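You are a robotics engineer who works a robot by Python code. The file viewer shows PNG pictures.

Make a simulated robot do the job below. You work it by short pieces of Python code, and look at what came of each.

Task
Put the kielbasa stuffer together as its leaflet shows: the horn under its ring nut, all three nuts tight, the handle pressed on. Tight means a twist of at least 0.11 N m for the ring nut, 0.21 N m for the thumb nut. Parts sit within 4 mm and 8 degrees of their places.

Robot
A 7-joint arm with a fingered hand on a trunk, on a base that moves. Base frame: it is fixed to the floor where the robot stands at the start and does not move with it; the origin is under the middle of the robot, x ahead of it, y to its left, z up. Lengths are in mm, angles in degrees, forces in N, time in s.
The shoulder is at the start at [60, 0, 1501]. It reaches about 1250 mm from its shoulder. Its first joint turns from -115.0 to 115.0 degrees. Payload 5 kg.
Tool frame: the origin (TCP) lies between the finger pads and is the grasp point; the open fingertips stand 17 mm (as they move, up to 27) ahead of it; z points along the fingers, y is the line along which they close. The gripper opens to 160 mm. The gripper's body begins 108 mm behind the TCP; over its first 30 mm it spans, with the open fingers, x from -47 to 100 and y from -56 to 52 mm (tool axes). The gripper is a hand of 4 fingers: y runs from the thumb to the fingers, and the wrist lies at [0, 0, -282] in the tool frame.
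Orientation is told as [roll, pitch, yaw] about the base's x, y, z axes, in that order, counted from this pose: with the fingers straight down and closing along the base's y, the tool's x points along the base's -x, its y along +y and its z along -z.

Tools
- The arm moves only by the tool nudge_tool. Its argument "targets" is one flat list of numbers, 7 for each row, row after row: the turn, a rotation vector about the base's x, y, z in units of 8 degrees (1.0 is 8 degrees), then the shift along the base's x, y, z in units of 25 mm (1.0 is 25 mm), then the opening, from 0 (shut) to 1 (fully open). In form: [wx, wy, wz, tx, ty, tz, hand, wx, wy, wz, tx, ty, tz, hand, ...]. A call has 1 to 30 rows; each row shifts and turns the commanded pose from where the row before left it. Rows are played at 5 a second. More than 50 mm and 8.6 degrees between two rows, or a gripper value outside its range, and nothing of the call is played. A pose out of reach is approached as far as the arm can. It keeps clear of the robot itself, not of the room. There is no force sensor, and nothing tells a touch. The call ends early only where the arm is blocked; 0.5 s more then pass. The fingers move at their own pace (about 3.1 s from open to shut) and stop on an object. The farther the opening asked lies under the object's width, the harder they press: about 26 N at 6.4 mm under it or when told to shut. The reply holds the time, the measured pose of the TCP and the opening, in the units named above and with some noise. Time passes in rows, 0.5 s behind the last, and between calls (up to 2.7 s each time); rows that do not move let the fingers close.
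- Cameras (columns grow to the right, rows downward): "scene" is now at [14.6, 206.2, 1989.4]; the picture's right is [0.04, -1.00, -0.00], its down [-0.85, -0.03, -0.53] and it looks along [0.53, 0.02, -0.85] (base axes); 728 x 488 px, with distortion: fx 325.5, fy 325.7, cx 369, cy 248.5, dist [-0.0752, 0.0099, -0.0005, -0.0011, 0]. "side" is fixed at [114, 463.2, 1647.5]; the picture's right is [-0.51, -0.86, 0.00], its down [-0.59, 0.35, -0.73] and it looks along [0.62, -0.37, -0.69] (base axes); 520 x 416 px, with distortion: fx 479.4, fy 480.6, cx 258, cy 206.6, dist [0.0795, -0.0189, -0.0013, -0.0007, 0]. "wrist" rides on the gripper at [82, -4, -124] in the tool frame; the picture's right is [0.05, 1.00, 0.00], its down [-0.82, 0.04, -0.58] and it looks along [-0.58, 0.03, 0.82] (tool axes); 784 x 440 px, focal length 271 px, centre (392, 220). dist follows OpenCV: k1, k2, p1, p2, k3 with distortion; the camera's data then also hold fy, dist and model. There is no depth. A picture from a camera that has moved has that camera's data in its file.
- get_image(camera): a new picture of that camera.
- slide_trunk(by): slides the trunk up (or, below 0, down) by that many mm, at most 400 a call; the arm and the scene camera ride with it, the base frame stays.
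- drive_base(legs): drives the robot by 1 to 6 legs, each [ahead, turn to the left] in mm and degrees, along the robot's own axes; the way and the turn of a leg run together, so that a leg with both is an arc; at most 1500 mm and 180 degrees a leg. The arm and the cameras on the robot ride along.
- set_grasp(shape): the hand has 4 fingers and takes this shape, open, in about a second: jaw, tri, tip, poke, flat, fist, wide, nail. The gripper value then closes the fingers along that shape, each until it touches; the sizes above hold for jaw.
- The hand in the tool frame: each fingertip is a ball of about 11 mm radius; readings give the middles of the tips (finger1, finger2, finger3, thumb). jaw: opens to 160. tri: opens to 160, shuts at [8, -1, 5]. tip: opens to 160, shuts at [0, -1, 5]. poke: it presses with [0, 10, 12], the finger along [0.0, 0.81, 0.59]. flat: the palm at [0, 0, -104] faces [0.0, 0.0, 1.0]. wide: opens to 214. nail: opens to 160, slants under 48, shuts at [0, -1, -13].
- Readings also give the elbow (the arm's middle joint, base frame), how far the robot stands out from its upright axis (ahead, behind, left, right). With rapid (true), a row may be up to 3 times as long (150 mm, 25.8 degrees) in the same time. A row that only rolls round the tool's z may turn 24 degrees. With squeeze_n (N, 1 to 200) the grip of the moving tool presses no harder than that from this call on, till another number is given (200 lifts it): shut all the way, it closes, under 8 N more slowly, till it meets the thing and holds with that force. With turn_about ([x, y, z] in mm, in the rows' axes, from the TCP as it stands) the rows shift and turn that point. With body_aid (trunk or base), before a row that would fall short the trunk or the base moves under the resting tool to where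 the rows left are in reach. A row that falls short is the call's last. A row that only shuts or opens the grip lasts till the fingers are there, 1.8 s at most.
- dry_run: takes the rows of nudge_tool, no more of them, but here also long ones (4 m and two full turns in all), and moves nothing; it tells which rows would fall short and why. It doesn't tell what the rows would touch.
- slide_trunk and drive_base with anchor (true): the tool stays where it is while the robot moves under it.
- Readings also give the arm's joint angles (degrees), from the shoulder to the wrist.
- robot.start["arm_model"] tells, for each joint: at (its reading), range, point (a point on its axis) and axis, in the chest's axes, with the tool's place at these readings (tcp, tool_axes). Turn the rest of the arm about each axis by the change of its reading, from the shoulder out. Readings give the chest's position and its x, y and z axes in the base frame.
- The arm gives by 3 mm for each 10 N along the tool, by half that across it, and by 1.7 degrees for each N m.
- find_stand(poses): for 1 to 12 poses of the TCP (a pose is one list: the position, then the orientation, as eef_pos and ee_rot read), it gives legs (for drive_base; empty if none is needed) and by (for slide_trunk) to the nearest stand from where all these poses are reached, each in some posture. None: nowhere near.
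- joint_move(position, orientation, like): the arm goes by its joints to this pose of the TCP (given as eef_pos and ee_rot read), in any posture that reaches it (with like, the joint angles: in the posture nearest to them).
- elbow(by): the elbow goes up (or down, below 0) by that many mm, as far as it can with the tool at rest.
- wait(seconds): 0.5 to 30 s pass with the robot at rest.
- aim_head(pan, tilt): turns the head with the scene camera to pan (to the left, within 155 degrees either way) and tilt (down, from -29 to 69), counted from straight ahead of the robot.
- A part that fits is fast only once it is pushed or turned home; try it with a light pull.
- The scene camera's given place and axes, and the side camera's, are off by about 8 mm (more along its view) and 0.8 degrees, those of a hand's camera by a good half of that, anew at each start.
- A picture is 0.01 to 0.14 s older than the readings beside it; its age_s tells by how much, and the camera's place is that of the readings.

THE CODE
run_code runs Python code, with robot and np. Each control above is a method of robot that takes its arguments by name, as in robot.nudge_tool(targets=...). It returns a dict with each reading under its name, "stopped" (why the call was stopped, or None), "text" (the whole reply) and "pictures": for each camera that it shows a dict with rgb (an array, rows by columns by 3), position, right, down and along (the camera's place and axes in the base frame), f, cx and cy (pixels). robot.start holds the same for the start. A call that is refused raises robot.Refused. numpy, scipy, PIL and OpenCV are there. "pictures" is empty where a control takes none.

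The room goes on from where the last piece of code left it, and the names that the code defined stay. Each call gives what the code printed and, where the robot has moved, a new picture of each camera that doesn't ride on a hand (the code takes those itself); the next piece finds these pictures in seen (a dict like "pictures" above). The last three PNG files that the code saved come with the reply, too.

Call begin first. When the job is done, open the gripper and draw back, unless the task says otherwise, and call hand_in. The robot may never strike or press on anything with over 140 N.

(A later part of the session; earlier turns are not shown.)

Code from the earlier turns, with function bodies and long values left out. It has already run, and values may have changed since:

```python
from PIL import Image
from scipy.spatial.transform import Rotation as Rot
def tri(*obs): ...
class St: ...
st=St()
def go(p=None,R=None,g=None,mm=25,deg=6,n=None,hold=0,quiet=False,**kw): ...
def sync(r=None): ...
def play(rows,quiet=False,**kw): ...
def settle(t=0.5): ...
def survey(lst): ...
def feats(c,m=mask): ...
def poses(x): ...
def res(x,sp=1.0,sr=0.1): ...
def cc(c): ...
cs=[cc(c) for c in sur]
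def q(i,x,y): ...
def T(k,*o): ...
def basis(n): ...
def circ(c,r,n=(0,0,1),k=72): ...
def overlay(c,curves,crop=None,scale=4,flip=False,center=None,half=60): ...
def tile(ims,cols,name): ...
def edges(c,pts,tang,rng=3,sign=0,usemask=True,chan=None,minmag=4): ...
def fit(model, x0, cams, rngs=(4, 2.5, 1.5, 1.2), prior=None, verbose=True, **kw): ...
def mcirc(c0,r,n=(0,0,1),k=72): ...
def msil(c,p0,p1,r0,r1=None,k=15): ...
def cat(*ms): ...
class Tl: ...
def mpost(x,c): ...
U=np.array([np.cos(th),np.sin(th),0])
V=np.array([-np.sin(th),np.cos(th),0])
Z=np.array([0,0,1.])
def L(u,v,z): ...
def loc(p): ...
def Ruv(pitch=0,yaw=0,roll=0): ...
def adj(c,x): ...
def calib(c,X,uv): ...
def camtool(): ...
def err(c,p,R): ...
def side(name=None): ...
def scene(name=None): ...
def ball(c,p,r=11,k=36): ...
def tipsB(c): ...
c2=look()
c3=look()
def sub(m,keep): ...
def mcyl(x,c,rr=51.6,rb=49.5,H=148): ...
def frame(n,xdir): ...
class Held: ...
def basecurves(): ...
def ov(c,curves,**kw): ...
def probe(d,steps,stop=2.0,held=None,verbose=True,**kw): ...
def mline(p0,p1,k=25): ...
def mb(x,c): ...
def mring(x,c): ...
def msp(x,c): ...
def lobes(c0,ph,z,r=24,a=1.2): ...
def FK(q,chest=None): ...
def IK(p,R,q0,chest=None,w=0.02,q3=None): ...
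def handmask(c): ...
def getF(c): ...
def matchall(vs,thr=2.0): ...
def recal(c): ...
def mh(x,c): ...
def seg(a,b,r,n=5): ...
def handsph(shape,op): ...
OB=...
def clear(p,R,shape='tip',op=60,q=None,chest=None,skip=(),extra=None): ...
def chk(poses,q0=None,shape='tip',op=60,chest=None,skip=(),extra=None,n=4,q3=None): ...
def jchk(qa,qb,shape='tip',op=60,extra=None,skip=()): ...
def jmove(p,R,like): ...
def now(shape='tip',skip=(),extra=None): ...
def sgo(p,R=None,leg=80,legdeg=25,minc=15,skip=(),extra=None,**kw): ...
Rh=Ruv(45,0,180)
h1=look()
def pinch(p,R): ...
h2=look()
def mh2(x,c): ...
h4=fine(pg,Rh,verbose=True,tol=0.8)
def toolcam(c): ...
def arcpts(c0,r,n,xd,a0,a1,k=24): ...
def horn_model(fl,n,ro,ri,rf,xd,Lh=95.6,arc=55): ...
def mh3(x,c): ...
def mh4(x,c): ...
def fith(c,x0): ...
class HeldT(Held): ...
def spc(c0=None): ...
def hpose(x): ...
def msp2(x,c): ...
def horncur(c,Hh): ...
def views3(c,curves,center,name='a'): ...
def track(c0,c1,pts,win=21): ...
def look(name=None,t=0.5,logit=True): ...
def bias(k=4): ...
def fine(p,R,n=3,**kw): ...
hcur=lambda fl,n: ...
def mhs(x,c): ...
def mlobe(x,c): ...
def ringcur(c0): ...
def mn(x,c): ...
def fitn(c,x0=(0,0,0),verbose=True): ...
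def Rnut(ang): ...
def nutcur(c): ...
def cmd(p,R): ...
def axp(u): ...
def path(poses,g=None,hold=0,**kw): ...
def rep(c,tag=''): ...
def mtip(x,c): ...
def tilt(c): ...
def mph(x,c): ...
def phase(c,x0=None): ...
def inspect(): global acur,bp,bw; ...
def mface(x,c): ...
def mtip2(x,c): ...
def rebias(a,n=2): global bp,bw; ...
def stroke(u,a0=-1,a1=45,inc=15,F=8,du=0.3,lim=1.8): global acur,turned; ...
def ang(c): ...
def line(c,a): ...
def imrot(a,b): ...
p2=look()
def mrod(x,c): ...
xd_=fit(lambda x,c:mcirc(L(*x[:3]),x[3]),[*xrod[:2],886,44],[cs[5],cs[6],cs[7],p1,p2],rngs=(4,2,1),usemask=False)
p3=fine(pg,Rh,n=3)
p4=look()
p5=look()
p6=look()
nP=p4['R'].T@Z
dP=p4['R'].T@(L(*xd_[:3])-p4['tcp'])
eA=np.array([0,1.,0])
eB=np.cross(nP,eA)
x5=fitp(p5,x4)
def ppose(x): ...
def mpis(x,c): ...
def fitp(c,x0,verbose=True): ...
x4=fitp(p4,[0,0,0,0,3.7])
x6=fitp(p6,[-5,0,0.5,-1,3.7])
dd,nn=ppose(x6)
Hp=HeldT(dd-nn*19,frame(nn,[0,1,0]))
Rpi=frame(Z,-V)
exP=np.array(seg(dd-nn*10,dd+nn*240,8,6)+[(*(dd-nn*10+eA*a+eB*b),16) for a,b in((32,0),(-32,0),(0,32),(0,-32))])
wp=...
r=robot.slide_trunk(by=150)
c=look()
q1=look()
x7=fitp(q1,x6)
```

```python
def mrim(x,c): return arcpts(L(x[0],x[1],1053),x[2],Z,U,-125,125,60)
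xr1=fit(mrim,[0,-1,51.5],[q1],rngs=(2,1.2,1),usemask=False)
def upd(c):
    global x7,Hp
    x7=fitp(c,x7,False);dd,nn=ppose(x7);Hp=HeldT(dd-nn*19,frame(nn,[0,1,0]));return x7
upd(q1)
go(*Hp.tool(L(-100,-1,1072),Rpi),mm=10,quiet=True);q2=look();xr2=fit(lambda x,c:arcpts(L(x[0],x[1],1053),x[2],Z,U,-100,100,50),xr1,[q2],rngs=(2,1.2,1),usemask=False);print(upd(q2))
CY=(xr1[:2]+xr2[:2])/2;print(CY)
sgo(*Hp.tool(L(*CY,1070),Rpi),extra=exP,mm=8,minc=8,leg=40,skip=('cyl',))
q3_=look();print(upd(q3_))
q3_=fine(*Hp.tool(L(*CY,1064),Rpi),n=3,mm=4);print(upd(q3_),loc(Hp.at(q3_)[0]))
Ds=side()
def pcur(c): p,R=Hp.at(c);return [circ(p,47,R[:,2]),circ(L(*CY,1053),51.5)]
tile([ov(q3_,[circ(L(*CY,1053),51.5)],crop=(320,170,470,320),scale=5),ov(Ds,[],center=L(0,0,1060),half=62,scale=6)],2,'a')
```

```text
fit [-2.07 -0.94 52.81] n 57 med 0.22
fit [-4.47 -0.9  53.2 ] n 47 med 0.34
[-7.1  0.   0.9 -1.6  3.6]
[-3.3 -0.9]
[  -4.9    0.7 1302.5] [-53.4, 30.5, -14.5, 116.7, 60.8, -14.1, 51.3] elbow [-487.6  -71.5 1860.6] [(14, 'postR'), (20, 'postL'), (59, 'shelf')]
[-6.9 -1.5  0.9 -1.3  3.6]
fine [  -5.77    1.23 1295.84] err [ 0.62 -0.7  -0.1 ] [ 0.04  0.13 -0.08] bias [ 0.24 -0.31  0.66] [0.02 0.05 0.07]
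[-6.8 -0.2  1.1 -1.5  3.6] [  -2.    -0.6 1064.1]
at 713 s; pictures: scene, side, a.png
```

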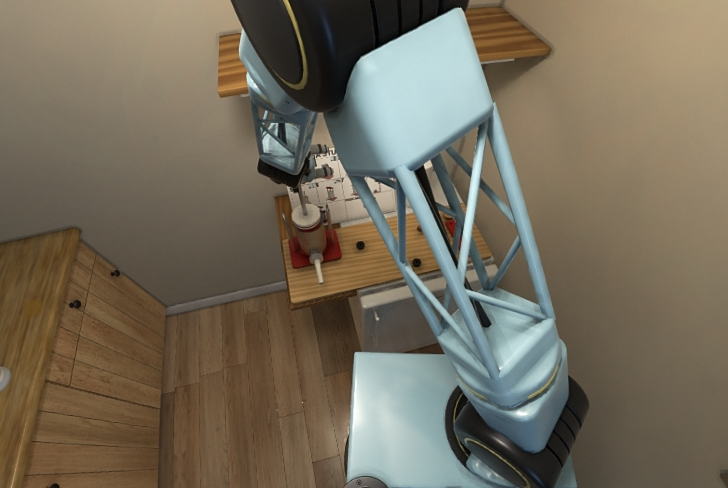

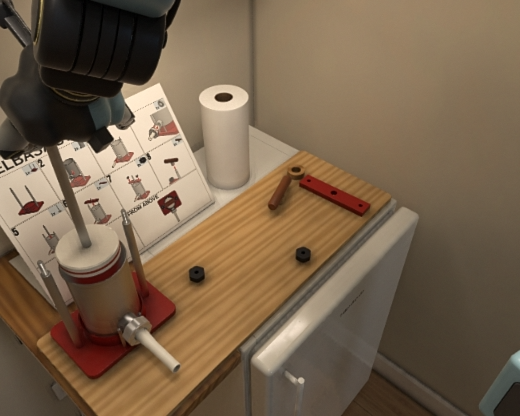

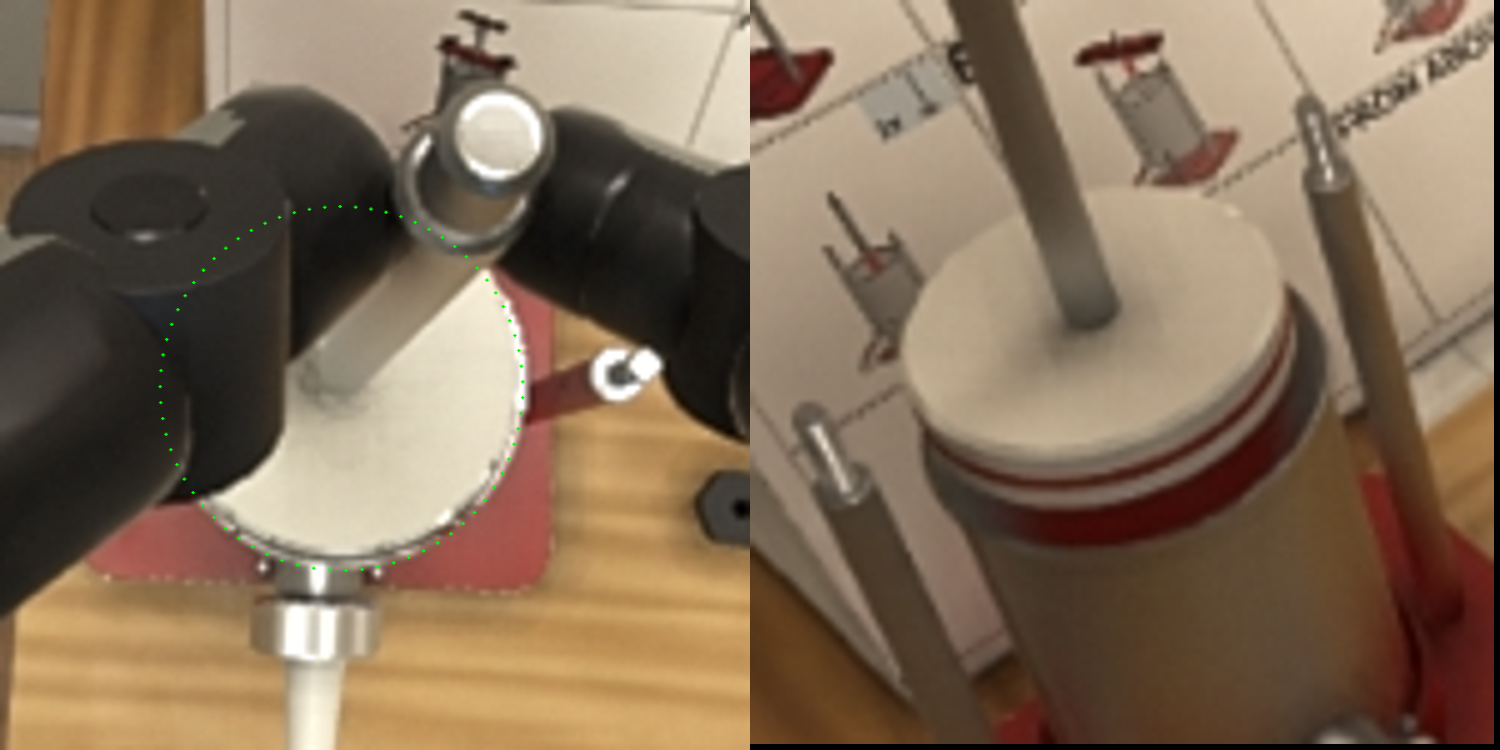

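```python
bp,bw=bias(4)
def repp(c):
    lag=-(c['bp']-bp);x=fitp(c,x7,False)
    with np.printoptions(precision=1): print('disc',loc(Hp.at(c)[0]),'lag',np.array([lag@U,lag@V,lag[2]]),x[:4],c['open'],st.last['joint angles'][4:6])
    return -lag[2]
for s_ in [5,4,3,3,3,4,5,8]:
    go(st.p-Z*s_,mm=2.5,quiet=True);c=look()
    if repp(c)>2.5: break
Ds=side()
tile([ov(c,[],crop=(320,170,470,320),scale=5),ov(Ds,[],center=L(0,0,1060),half=62,scale=6)],2,'a')
```

```text
disc [  -1.6   -0.2 1059.4] lag [ 0.2 -1.2 -0.4] [-5.8  0.7  1.  -1.7] 9.3 [57.5, -16.4]
disc [  -1.6   -0.2 1055.4] lag [-0.1 -0.9 -0.4] [-5.3  1.   1.  -1.8] 9.3 [56.8, -16.8]
disc [  -1.8   -0.2 1052.6] lag [ 0.  -0.8 -0.6] [-7.3 -0.1  1.  -1.6] 9.3 [56.0, -17.1]
disc [  -2.4   -1.3 1049.5] lag [ 0.9 -0.1 -0.4] [-6.4 -1.4  1.  -1.3] 9.3 [55.7, -17.4]
disc [  -1.6   -1.4 1046.8] lag [-0.2  0.1 -0.8] [-6.7 -0.8  1.  -1.4] 9.3 [55.0, -17.7]
disc [  -1.7   -1.2 1042.9] lag [ 0.  -0.1 -0.9] [-5.7 -0.8  1.  -1.5] 8.9 [54.3, -18.2]
disc [  -2.    -0.9 1038.2] lag [ 0.2 -0.5 -1.1] [-4.6 -1.2  0.9 -1.4] 8.5 [53.6, -18.6]
disc [  -0.5   -0.5 1030.2] lag [-1.1 -0.7 -1.2] [-6.8 -1.5  0.8 -1.3] 8.5 [52.3, -19.5]
at 724 s; pictures: scene, side, a.png
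```

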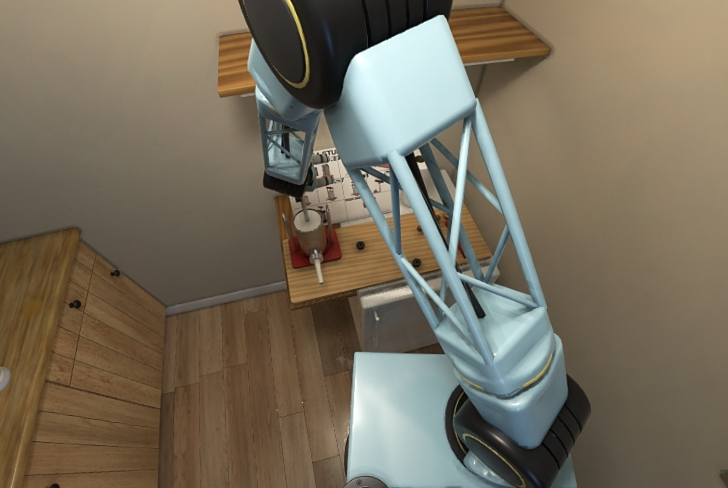

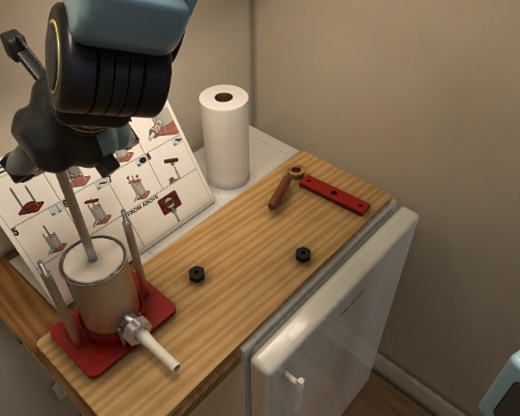

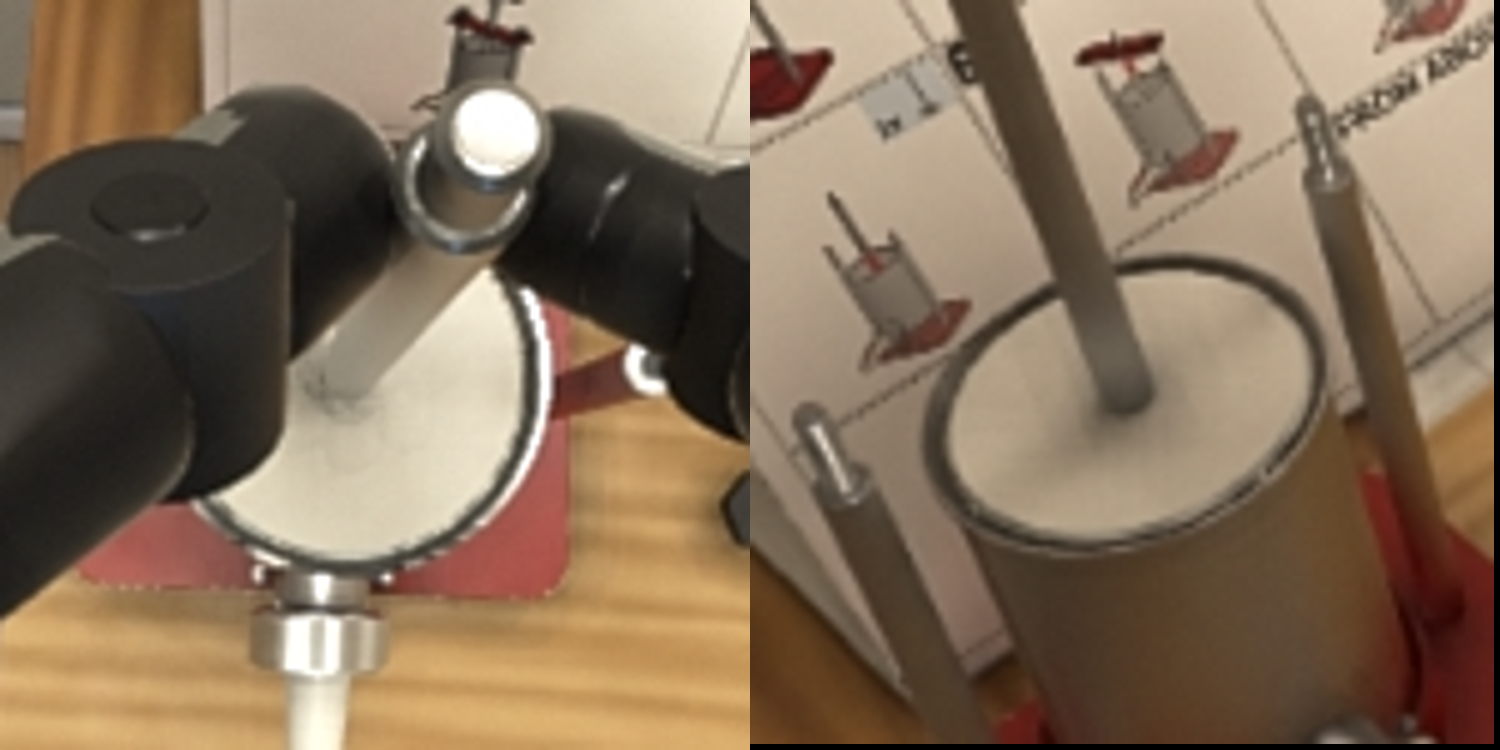

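```python
for s_ in [15,20,20,20,20,12,5,3,3,3,3,3,3]:
    go(st.p-Z*s_,mm=5,quiet=True);c=look()
    if repp(c)>3.3: break
print(now(skip=('cyl',)))
Ds=side()
tile([ov(c,[],crop=(300,150,510,360),scale=3.5),ov(Ds,[],center=L(0,0,1080),half=82,scale=4.5)],2,'a')
```

```text
disc [  -1.8   -0.  1014.6] lag [ 0.  -1.  -0.6] [-7.9  1.6  0.9 -1.6] 8.5 [50.0, -21.2]
disc [ -1.   -1.4 993.7] lag [-0.6  0.1  0.4] [-6.6 -0.9  0.9 -1.6] 8.5 [47.4, -23.1]
disc [ -1.3  -1.6 974.6] lag [-0.4  0.3 -0.6] [-6.6 -0.8  0.9 -1.6] 8.5 [45.4, -25.0]
disc [ -0.7  -0.1 953.6] lag [-0.8 -1.3  0.5] [-6.7 -0.8  0.9 -1.6] 8.5 [43.5, -26.8]
disc [ -0.2  -0.5 933.6] lag [-1.2 -0.9  0.5] [-6.7 -0.8  0.9 -1.8] 8.5 [41.5, -28.1]
disc [ -1.7  -0.4 922.7] lag [-0.2 -1.  -0.6] [-6.7 -0.9  1.5 -1.7] 8.5 [40.7, -29.1]
disc [ -1.1  -0.6 917.4] lag [-0.6 -0.6 -0.4] [-6.9 -1.   0.9 -1.8] 8.5 [40.3, -29.5]
disc [ -1.2  -0.3 914.1] lag [-0.5 -0.9 -0.1] [-7.  -1.2  0.9 -1.8] 8.5 [40.1, -29.7]
disc [ -0.6   0.2 910.4] lag [-0.7 -1.4  0.6] [-6.7 -0.6  0.8 -1.9] 8.5 [40.0, -30.0]
disc [ -1.3  -0.2 908.1] lag [-0.1 -1.1 -0.1] [-6.8 -0.8  0.8 -1.9] 8.5 [39.7, -30.3]
disc [ -1.6   0.4 905.3] lag [ 0.2 -1.4 -0.2] [-6.8 -1.1  1.  -1.8] 8.5 [39.6, -30.6]
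disc [  0.   -0.5 904.2] lag [-0.4 -0.7 -2.1] [-6.8 -2.1  1.1 -1.5] 8.5 [39.4, -30.8]
disc [  0.9  -0.  904.7] lag [-0.8 -1.  -5.6] [-6.7 -3.1  1.2 -1.1] 8.5 [39.2, -31.1]
[(35, 'postL'), (38, 'postR'), (190, 'pinL')]
at 742 s; pictures: scene, side, a.png
```

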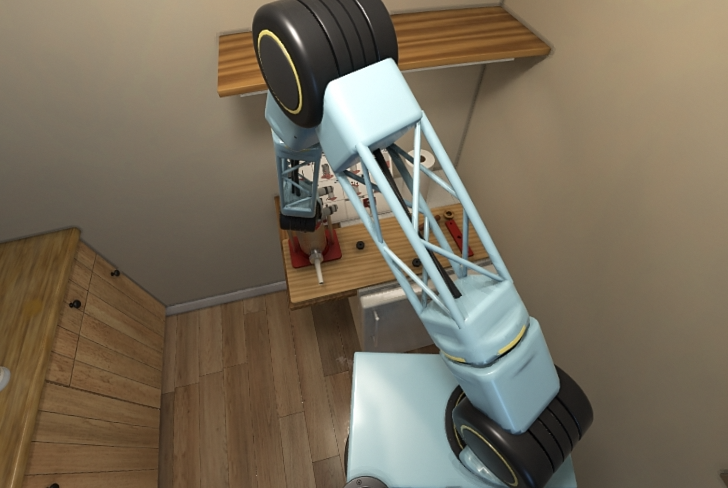

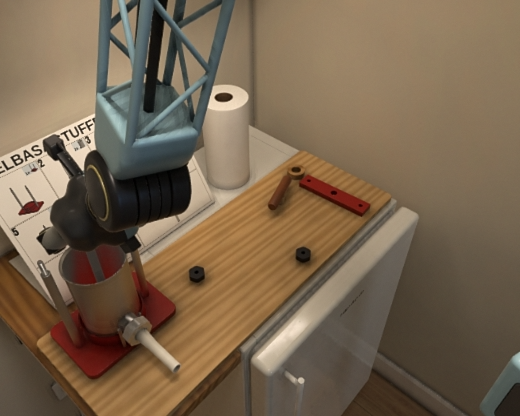

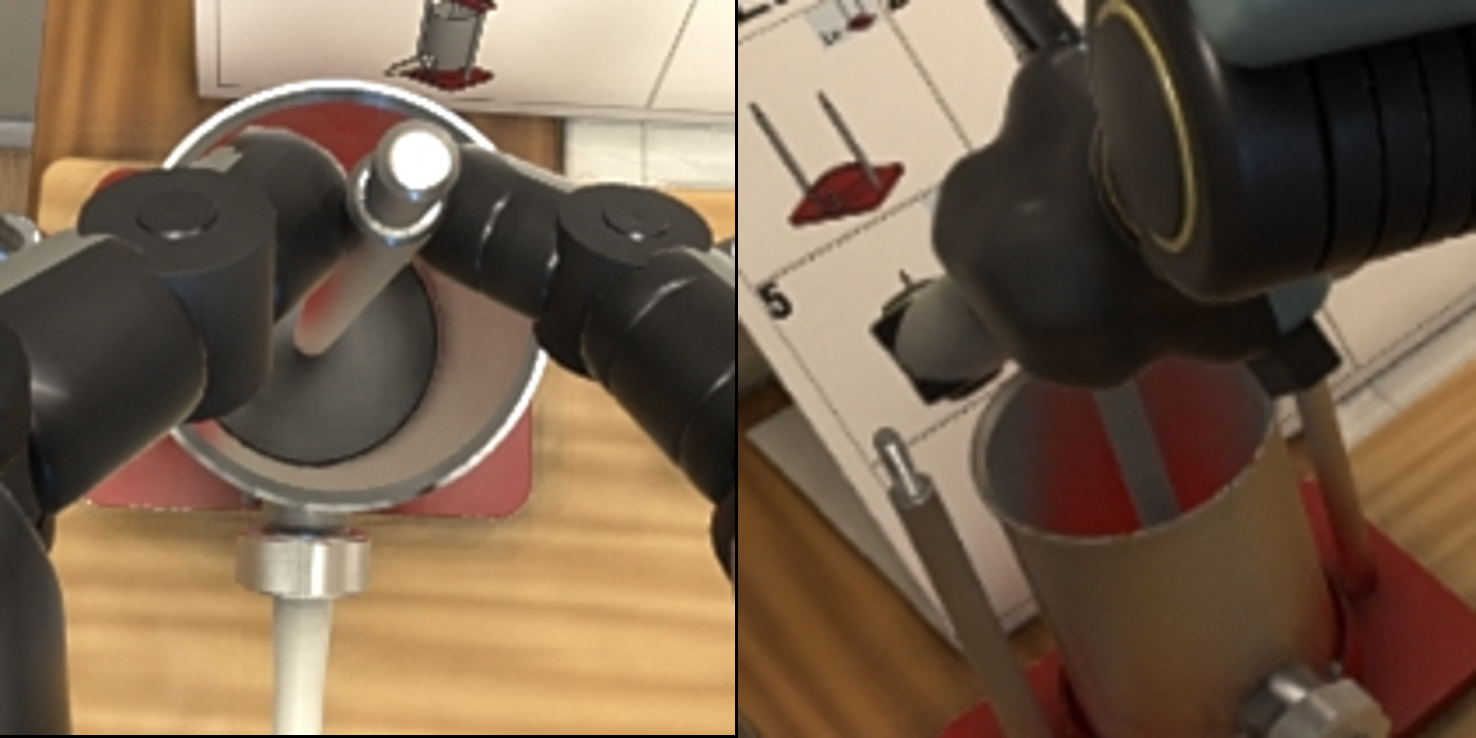

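```python
go(st.p+Z*5,mm=2.5,quiet=True);go(g=0.12,hold=1,quiet=True);go(g=0.45,quiet=True)
r1=look();go(st.p+Z*20-U*15,mm=10,quiet=True);r2=look();go(L(-70,0,1190),Rh,mm=12,quiet=True);r3=look()
sgo(L(-70,-90,1180),Rh);r4=look()
sgo(L(-110,50,1170),Rh);r5=look()
OB['rod']=((0,0,900),(0,0,1173),7)
rc=[r2,r3,r4,r5]
t1=Tl(rc,L(0,0,1165),(32,32),6,4,'a',[circ(L(0,-1,1171),3.6,k=16),circ(L(0,-1,1153),7,k=16)])
tile([ov(c,[circ(L(0.45,-0.5+s*71.9,1109),3,k=12),circ(L(0.45,-0.5+s*71.9,1083),7,k=16)],center=L(0,s*72,1096),half=32,scale=6) for s in(1,-1) for c in rc],4,'b')
```

```text
[ -69.9  -88.2 1182.1] [-30.4, 37.4, 4.6, 130.0, 25.7, -34.0, 78.5] elbow [-400.8 -150.7 1821. ] [(86, 'postR'), (117, 'cyl'), (131, 'postL')]
[-108.1   49.8 1170.9] [-47.0, 40.0, 4.5, 126.1, 46.8, -35.9, 72.5] elbow [-421.6  -54.1 1805.4] [(106, 'postL'), (113, 'cyl'), (120, 'postR')]
at 754 s; pictures: scene, side, a.png, b.png
```

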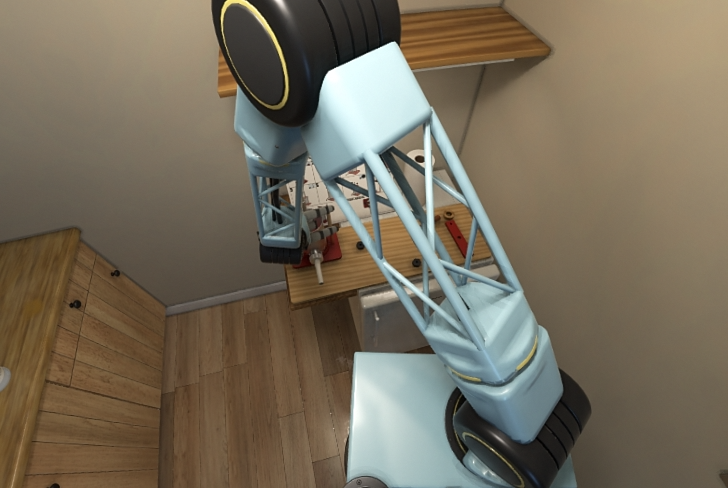

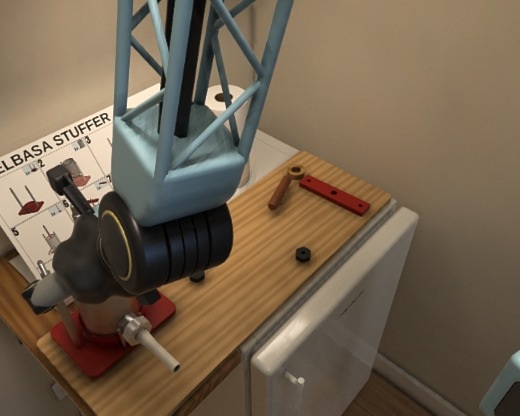

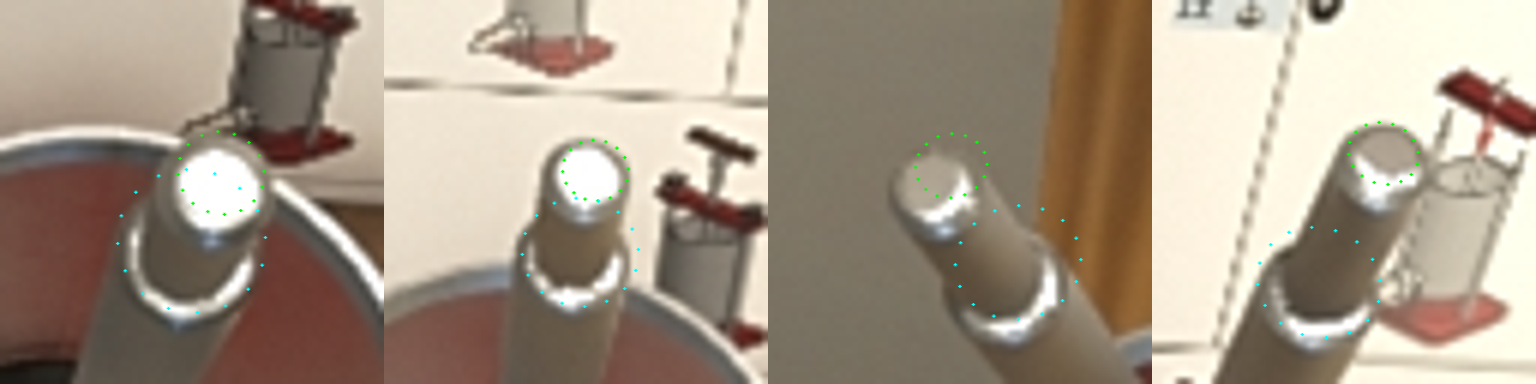

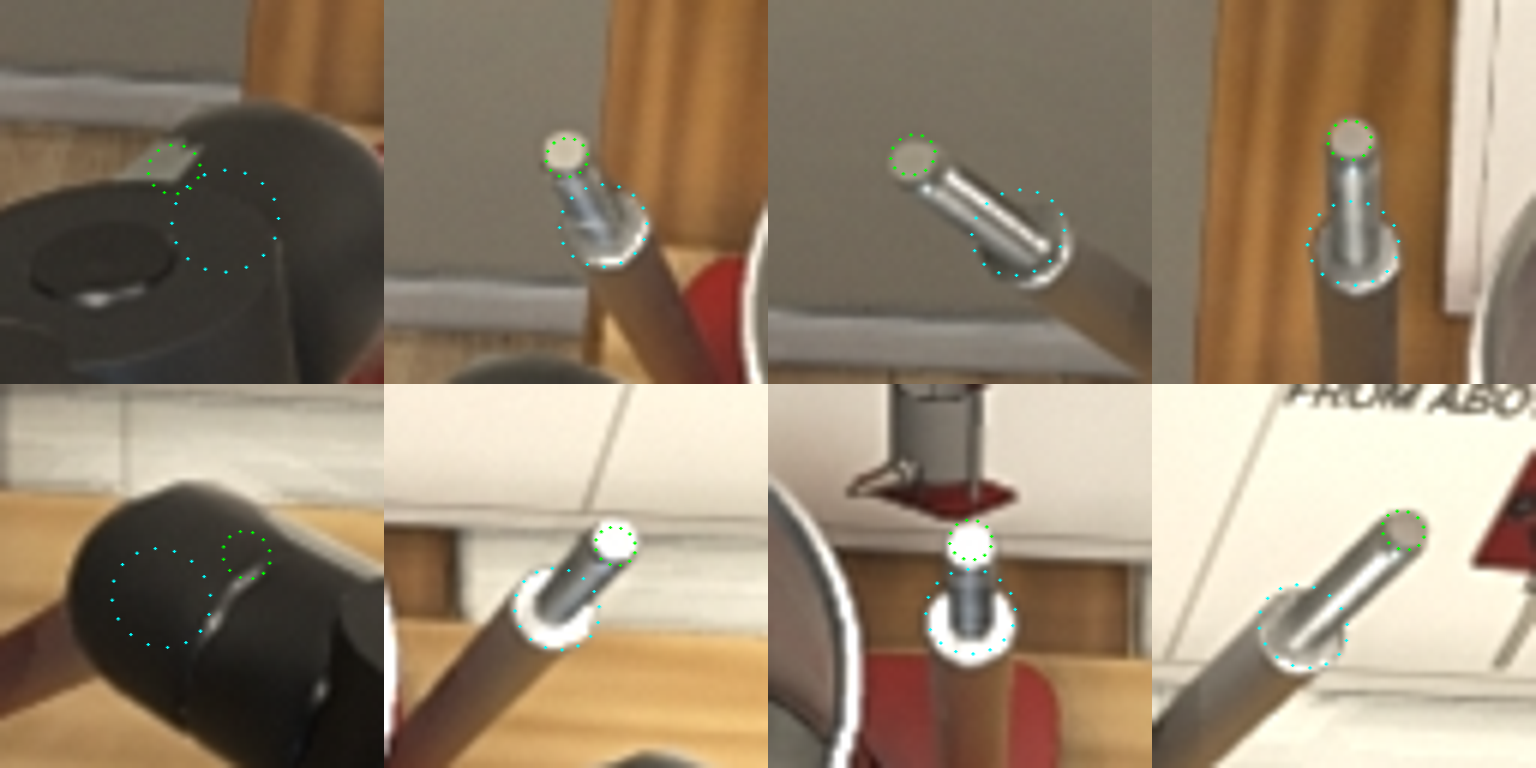

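```python
RT_=t1.tri((216,187),(590,176),(934,177),(1383,152));print(loc(RT_))
bc_=[h1,h2,h4,p2,p3,cs[6],cs[7]]
def barfr(x):
    a=np.radians(x[3]);d=U*np.cos(a)+V*np.sin(a);return L(*x[:3]),d,np.cross(Z,d)
def mbarh(x,c):
    p,d,s=barfr(x);return cat(mcirc(p,x[5],k=24),mcirc(p+d*x[4],x[6],k=16),mcirc(p-d*x[4],x[6],k=16))
e1=tri((h1,(770/2,572/2)),(cs[6],(335,162)))[0];e2=tri((h1,(777/2,857/2)),(cs[6],(277,81)))[0];print(loc(e1),loc(e2))
xb0=[*loc((e1+e2)/2),np.degrees(np.arctan2((e1-e2)@V,(e1-e2)@U)),72,7.7,4.7]
xbar=fit(mbarh,xb0,bc_,rngs=(2.5,1.5,1),usemask=False)
def barrect(x,hw,hl,dz=0):
    p,d,s=barfr(x);p=p+Z*dz;cs4=[p+d*hl+s*hw,p-d*hl+s*hw,p-d*hl-s*hw,p+d*hl-s*hw];return cat(*[mline(cs4[i],cs4[(i+1)%4],30 if i%2==0 else 8) for i in range(4)])
xw=fit(lambda y,c:barrect(xbar,*y),[16,86],[h1,h2,h4],rngs=(3,1.5,1),usemask=False)
Tl([h1,p2,c2,c3],barfr(xbar)[0]+U*45,(70,70),5.4,2,'a',[mbarh(xbar,0)[0],barrect(xbar,*xw)[0],barrect(xbar,*xw,867-xbar[2])[0]]);
```

```text
[ 685.7  433.  1172.9] [ 781.6  216.4 1172.9] [0.1, 0.2, 0.5, 0.3]
[  -2.1   -0.3 1172.9]
[ -25.  -553.9  881. ] [-168.8 -564.1  878.8]
fit [ -96.89 -559.23  880.42    3.65   71.64    7.6     4.46] n 302 med 0.19
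fit [18.42 86.45] n 131 med 0.28
at 754 s; pictures: a.png
```

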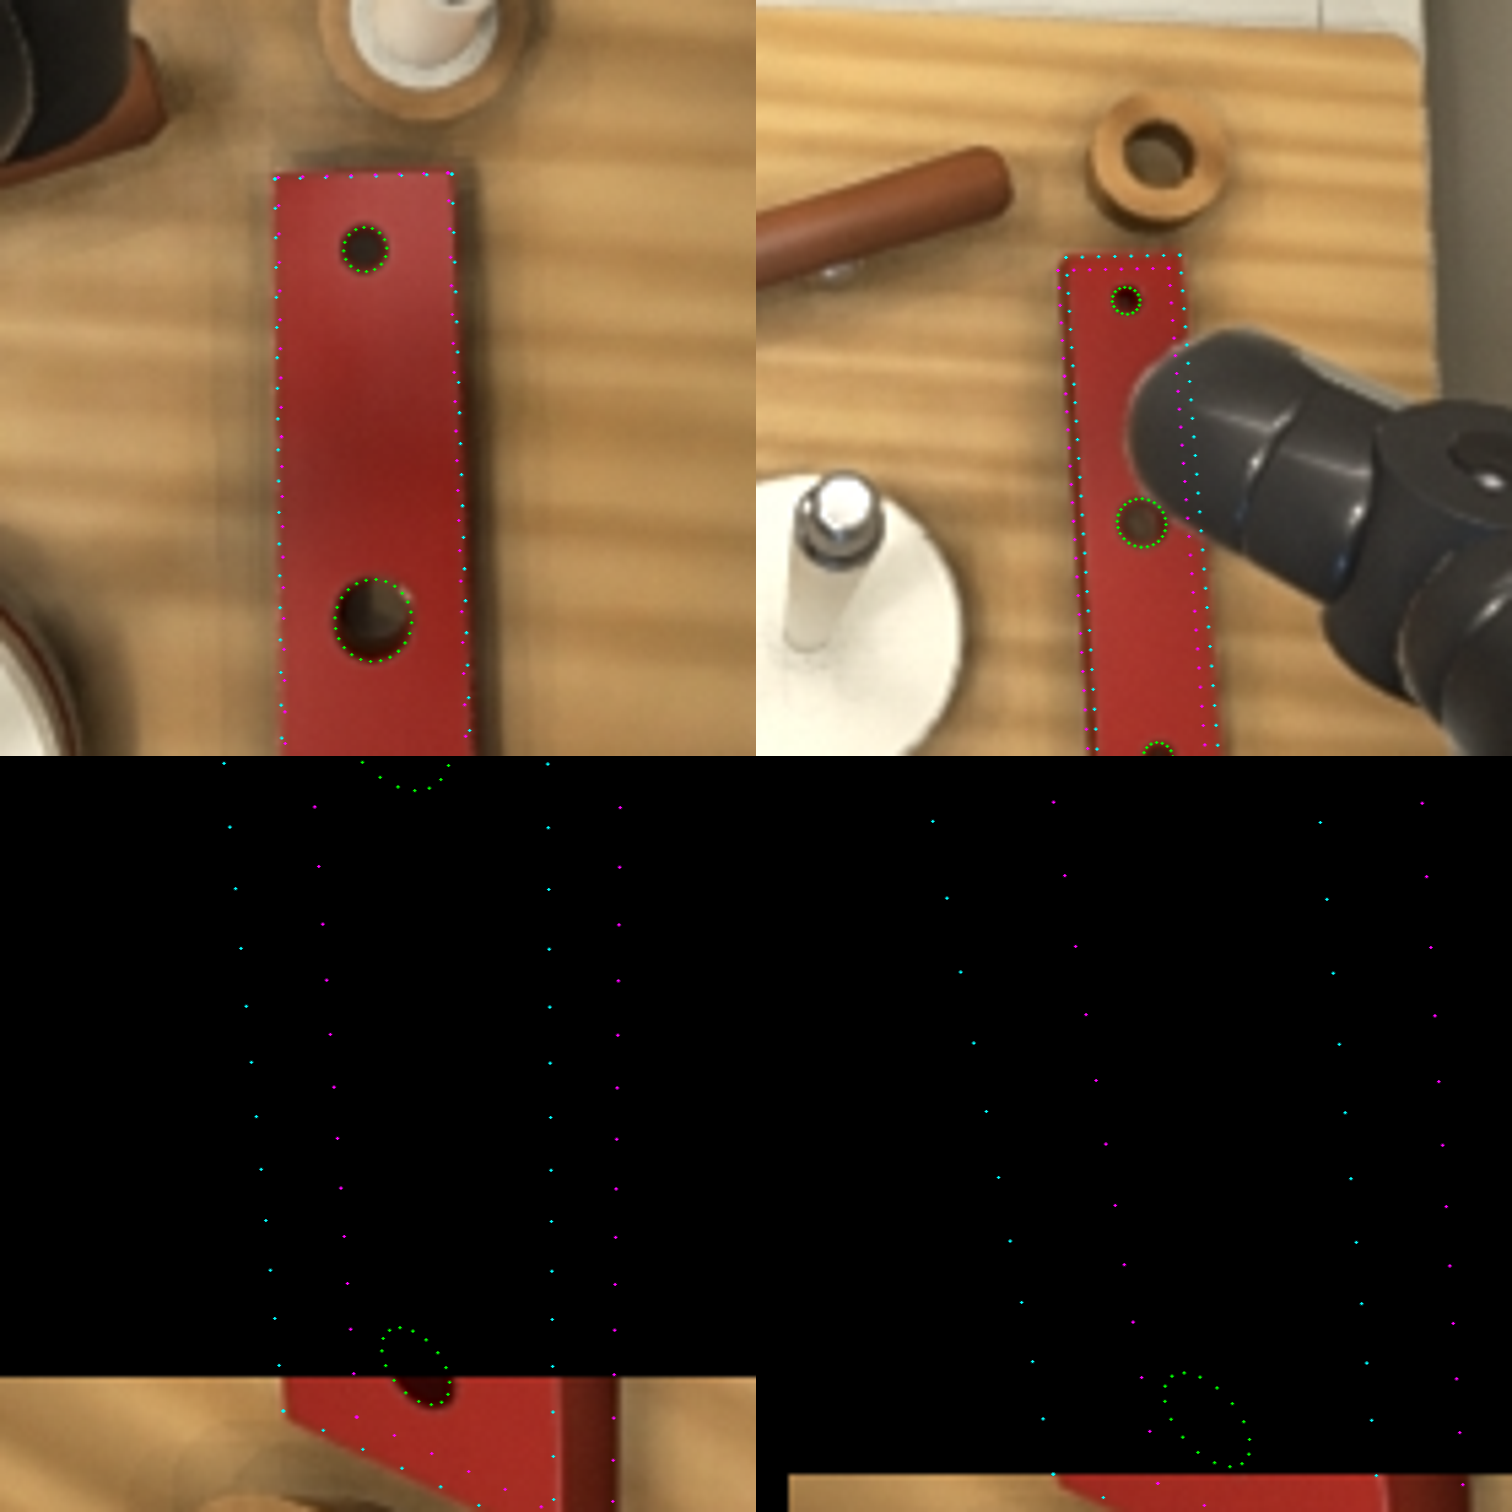

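```python
OB['rod']=((-2,0,900),(-2,0,1173),7)
sgo(L(-140,-250,1200),Rh)
r=robot.slide_trunk(by=-150);st.last=r;st.p=st.p-Z*150
r=robot.set_grasp(shape='jaw');st.last=r;st.g=1.0;go(g=0.36,quiet=True)
Rb=Ruv(0,xbar[3])
pT=L(-130,-330,1060);qT,e=IK(pT,Rb,np.array([0,35,0,115,0,35,-90.]),q3=0);print(qT,e,st.last['joint angles'])
jchk(st.last['joint angles'],qT,'jaw',58)
pb0=barfr(xbar)[0]
chk([(pT,Rb),(pb0+Z*100,Rb),(pb0+Z*5,Rb)],qT,'jaw',58,q3=0,skip=('board',))
chk([(L(-130,-250,1200),Rb),(L(-100,-100,1200),Ruv(0,-90)),(L(-2,0,1195),Rot.from_rotvec(V*-7,degrees=True).as_matrix()@Ruv(0,-90)),(L(-2,0,1170),Ruv(0,-90)),(L(-2,0,1098),Ruv(0,-90))],qT,'jaw',36,q3=0,skip=('board','rod'))
```

```text
[-138.8 -248.3 1201.7] [-11.3, 31.5, 3.7, 142.6, -0.5, -38.8, 87.3] elbow [-427.1 -256.7 1859. ] [(179, 'hshelf'), (190, 'postR'), (223, 'rod')]
[  -7.7   33.     0.   112.8   -0.    34.2 -102.7] 0.001972867728651757 [-11.6, 31.6, 3.4, 142.5, -0.6, -38.9, 87.5]
[-138.  -249.3 1052.9] [-428.  -259.7 1706.2] [(149, 'board'), (159, 'fridge'), (173, 'postR')]
[-129.8 -259.6 1039.9] [-427.  -262.6 1705.3] [(147, 'board'), (157, 'fridge'), (172, 'handle')]
[-123.9 -270.1 1030.7] [-426.  -265.6 1704.3] [(131, 'board'), (141, 'fridge'), (159, 'handle')]
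[-120.2 -280.6 1025.3] [-425.1 -268.6 1703.4] [(124, 'board'), (134, 'fridge'), (152, 'handle')]
[-118.6 -291.1 1024. ] [-424.2 -271.6 1702.5] [(125, 'board'), (135, 'fridge'), (150, 'handle')]
[-119.  -301.4 1026.8] [-423.3 -274.6 1701.5] [(133, 'board'), (143, 'fridge'), (153, 'handle')]
[-121.1 -311.4 1033.8] [-422.5 -277.6 1700.6] [(146, 'board'), (156, 'fridge'), (158, 'handle')]
[-124.9 -320.9 1044.8] [-421.7 -280.7 1699.6] [(157, 'handle'), (158, 'board'), (168, 'fridge')]
[-130. -330. 1060.] [-421.  -283.7 1698.7] [(154, 'shelf'), (162, 'handle'), (175, 'board')]
[ -96.9 -559.2  980.4] [  10.   48.    0.   96.    0.   36. -121.] e 0.0 [(62, 'handle'), (86, 'wall'), (105, 'fridge')]
[ -96.9 -559.2  885.4] [  10.   56.    0.   94.    0.   30. -121.] e 0.0 [(-2, 'handle'), (10, 'fridge'), (86, 'wall')]
[-100. -100. 1200.] [-29.  25.  -0. 103.   0.  51.  12.] e 0.0 [(67, 'shelf'), (95, 'postR'), (137, 'cyl')]
[  -2.    0. 1195.] [-36.  35.  -0.  89.  -3.  50.  21.] e 0.0 [(5, 'shelf'), (83, 'postL'), (83, 'postR')]
[  -2.    0. 1170.] [-35.  39.   0.  83.   0.  57.  18.] e 0.0 [(-15, 'shelf'), (59, 'postL'), (59, 'postR')]
[  -2.    0. 1098.] [-35.  44.   0.  85.   0.  51.  18.] e 0.0 [(-15, 'shelf'), (59, 'postL'), (59, 'postR')]
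at 765 s; pictures: scene, side
```

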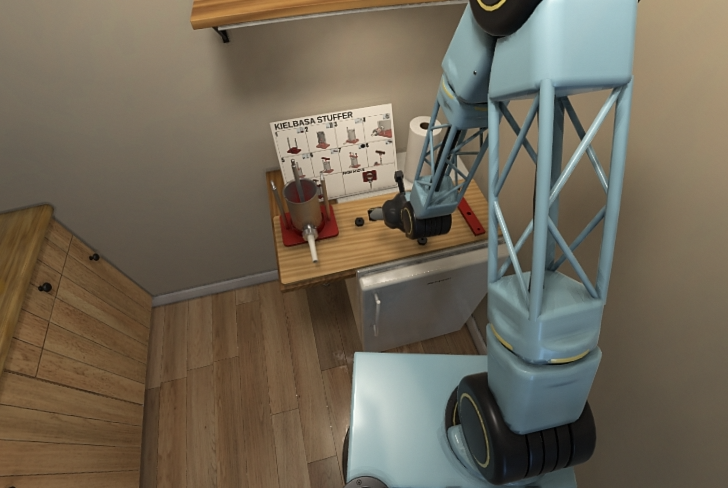

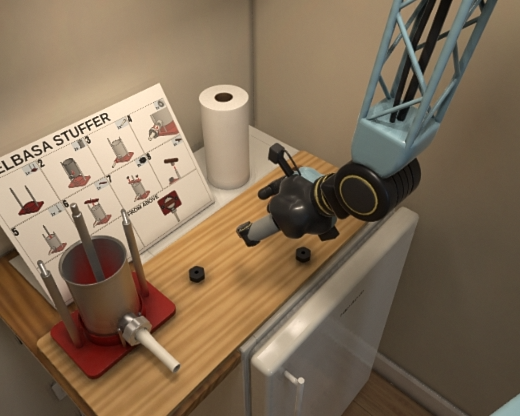

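```python
OB['handle']=((-33,-406,868),(-33,-406,908),12);OB['handle2']=((-12,-458,868),(-12,-458,908),30);OB['handle3']=((9,-510,868),(9,-510,908),12)
jmove(pT,Rb,qT)
sgo(pb0*[1,1,0]+Z*990,Rb);b1=look()
pg=pb0*[1,1,0]+Z*884.5-Rb@np.array([0,0.3,0])
sgo(pg+Z*40,Rb,mm=12);b2=look()
go(pg+Z*17,mm=8,quiet=True);b3=fine(pg+Z*17,Rb,n=2)
xbar2=fit(mbarh,xbar,[b1,b2,b3,h1,p3],rngs=(2.5,1.5,1),usemask=False)
Image.fromarray(ov(b3,[mbarh(xbar2,0)[0],barrect(xbar2,18,86.4)[0]]+[ball(b3,t) for t in tipsB(b3)],crop=(250,10,570,330),scale=3)).save('a.png')
```

```text
t 771.6 pos [658.6, 79.1, 1060.4] rot [0.1, -0.2, 20.6] open 57.3 err [ 0.1 -1.3  0.4] [ 0.2 -0.2  0.1] stop None q [-5.7, 32.9, 2.4, 112.7, -2.3, 34.3, -101.0]
[ -97.1 -559.1  989.2] [12.3, 46.9, 2.4, 95.7, -2.7, 37.5, -119.1] elbow [-382.1 -422.8 1609.4] [(81, 'handle2'), (86, 'wall'), (90, 'handle3')]
[ -95.5 -560.5  925.7] [12.3, 52.6, 2.5, 94.5, -3.6, 32.8, -118.3] elbow [-358.7 -438.1 1570.2] [(41, 'board'), (41, 'handle2'), (51, 'fridge')]
fine [ -97.4  -559.62  900.49] err [0.53 0.09 1.01] [-0.03  0.06 -0.15] bias [ 0.86 -0.19  0.65] [-0.02 -0.14  0.15]
fit [ -96.95 -559.11  879.71    3.83   71.86    7.85    4.69] n 239 med 0.27
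at 782 s; pictures: scene, side, a.png
```

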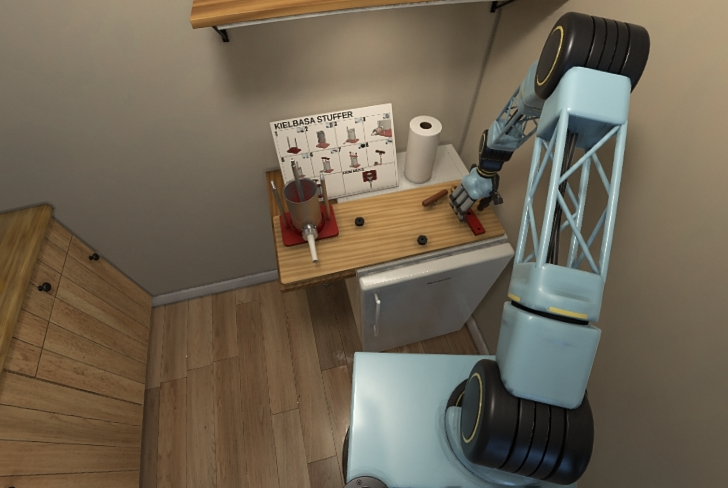

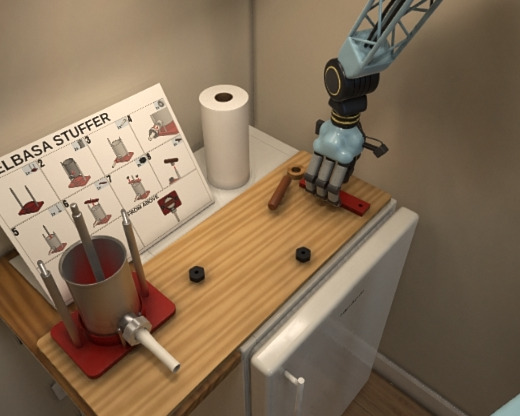

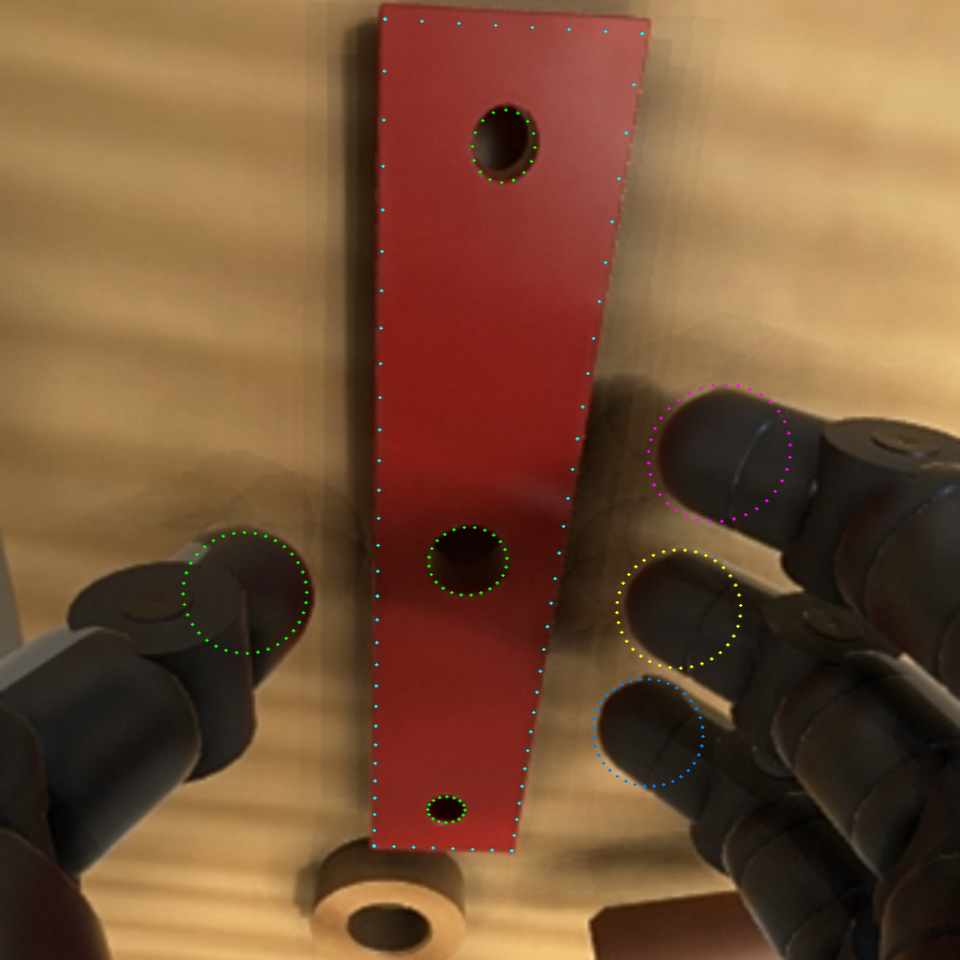

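```python
bp,bw=bias(4)
for s_ in(12,3,1.5):
    go(st.p-Z*s_,mm=4,quiet=True);c=look();print(loc(c['tcp']),c['bp']-bp)
b4=c
go(g=0.27,quiet=True,squeeze_n=8);go(g=0.0,hold=3,quiet=True,squeeze_n=8);go(g=0.0,hold=2,quiet=True,squeeze_n=18);b5=look();print(b5['tips'],b5['open'],b5['bp']-bp)
go(st.p+Z*10,mm=2.5,quiet=True);go(st.p+Z*20,mm=5,quiet=True);b6=look();print(b6['tips'],b6['open'],b6['bp']-bp)
pbT,dT,sT=barfr(xbar2);pbT=b4['R'].T@(pbT-b4['tcp']);RbT=b4['R'].T@np.c_[dT,sT,Z]
def bpose(x): return pbT+RbT@x[:3],RbT@Rot.from_rotvec(x[3:6],degrees=True).as_matrix()
def mbar(x,c,cen=True):
    p,R=bpose(x);d,s_,n=R.T;k=[arcpts(p+d*71.8,4.8,n,d,0,340,18),arcpts(p-d*71.8,4.8,n,d,0,340,18),mline(p-d*85+s_*18,p-d*42+s_*18,12),mline(p-d*85-s_*18,p-d*15-s_*18,16),mline(p+d*50+s_*18,p+d*85+s_*18,8),mline(p+d*25-s_*18,p+d*85-s_*18,12)]
    if cen: k.append(arcpts(p,7.85,n,d,0,345,24))
    return cat(*k)
def fitb(c,x0,verbose=True,**kw): return fit(lambda x,c:mbar(x,c,**kw),x0,[toolcam(c)],rngs=(3,1.5,1),usemask=False,verbose=verbose,minmag=2.5)
y4=fitb(b4,np.zeros(6));y5=fitb(b5,y4);y6=fitb(b6,y5)
tile([ov(toolcam(c),[mbar(x,c)[0]],crop=(330,0,500,330),scale=3) for c,x in ((b4,y4),(b5,y5),(b6,y6))],3,'a')
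```

```text
[ -97.5 -559.6  889.3] [-0.5  0.1  0.1]
[ -97.8 -560.   886.6] [-0.7 -0.4  0.3]
[ -97.7 -559.7  885.7] [-0.6 -0.1  0.9]
[[ 30.5  27.7   6.4]
 [  0.   26.9   6.5]
 [-30.3  27.3   6.6]
 [  0.3 -28.6   4.2]] 34.0 [-0.7 -0.1  0.5]
[[ 30.5  27.7   6.4]
 [  0.   26.9   6.5]
 [-30.3  27.3   6.6]
 [  0.3 -28.6   4.2]] 33.9 [-0.9  0.1  0.8]
fit [-1.13 -0.2   4.36  0.54  2.09  0.15] n 88 med 0.24
fit [-1.06 -0.39  4.42  1.53  2.01  0.27] n 82 med 0.25
fit [-1.05 -0.47  3.32  3.56  1.73  0.05] n 97 med 0.3
at 793 s; pictures: scene, side, a.png
```

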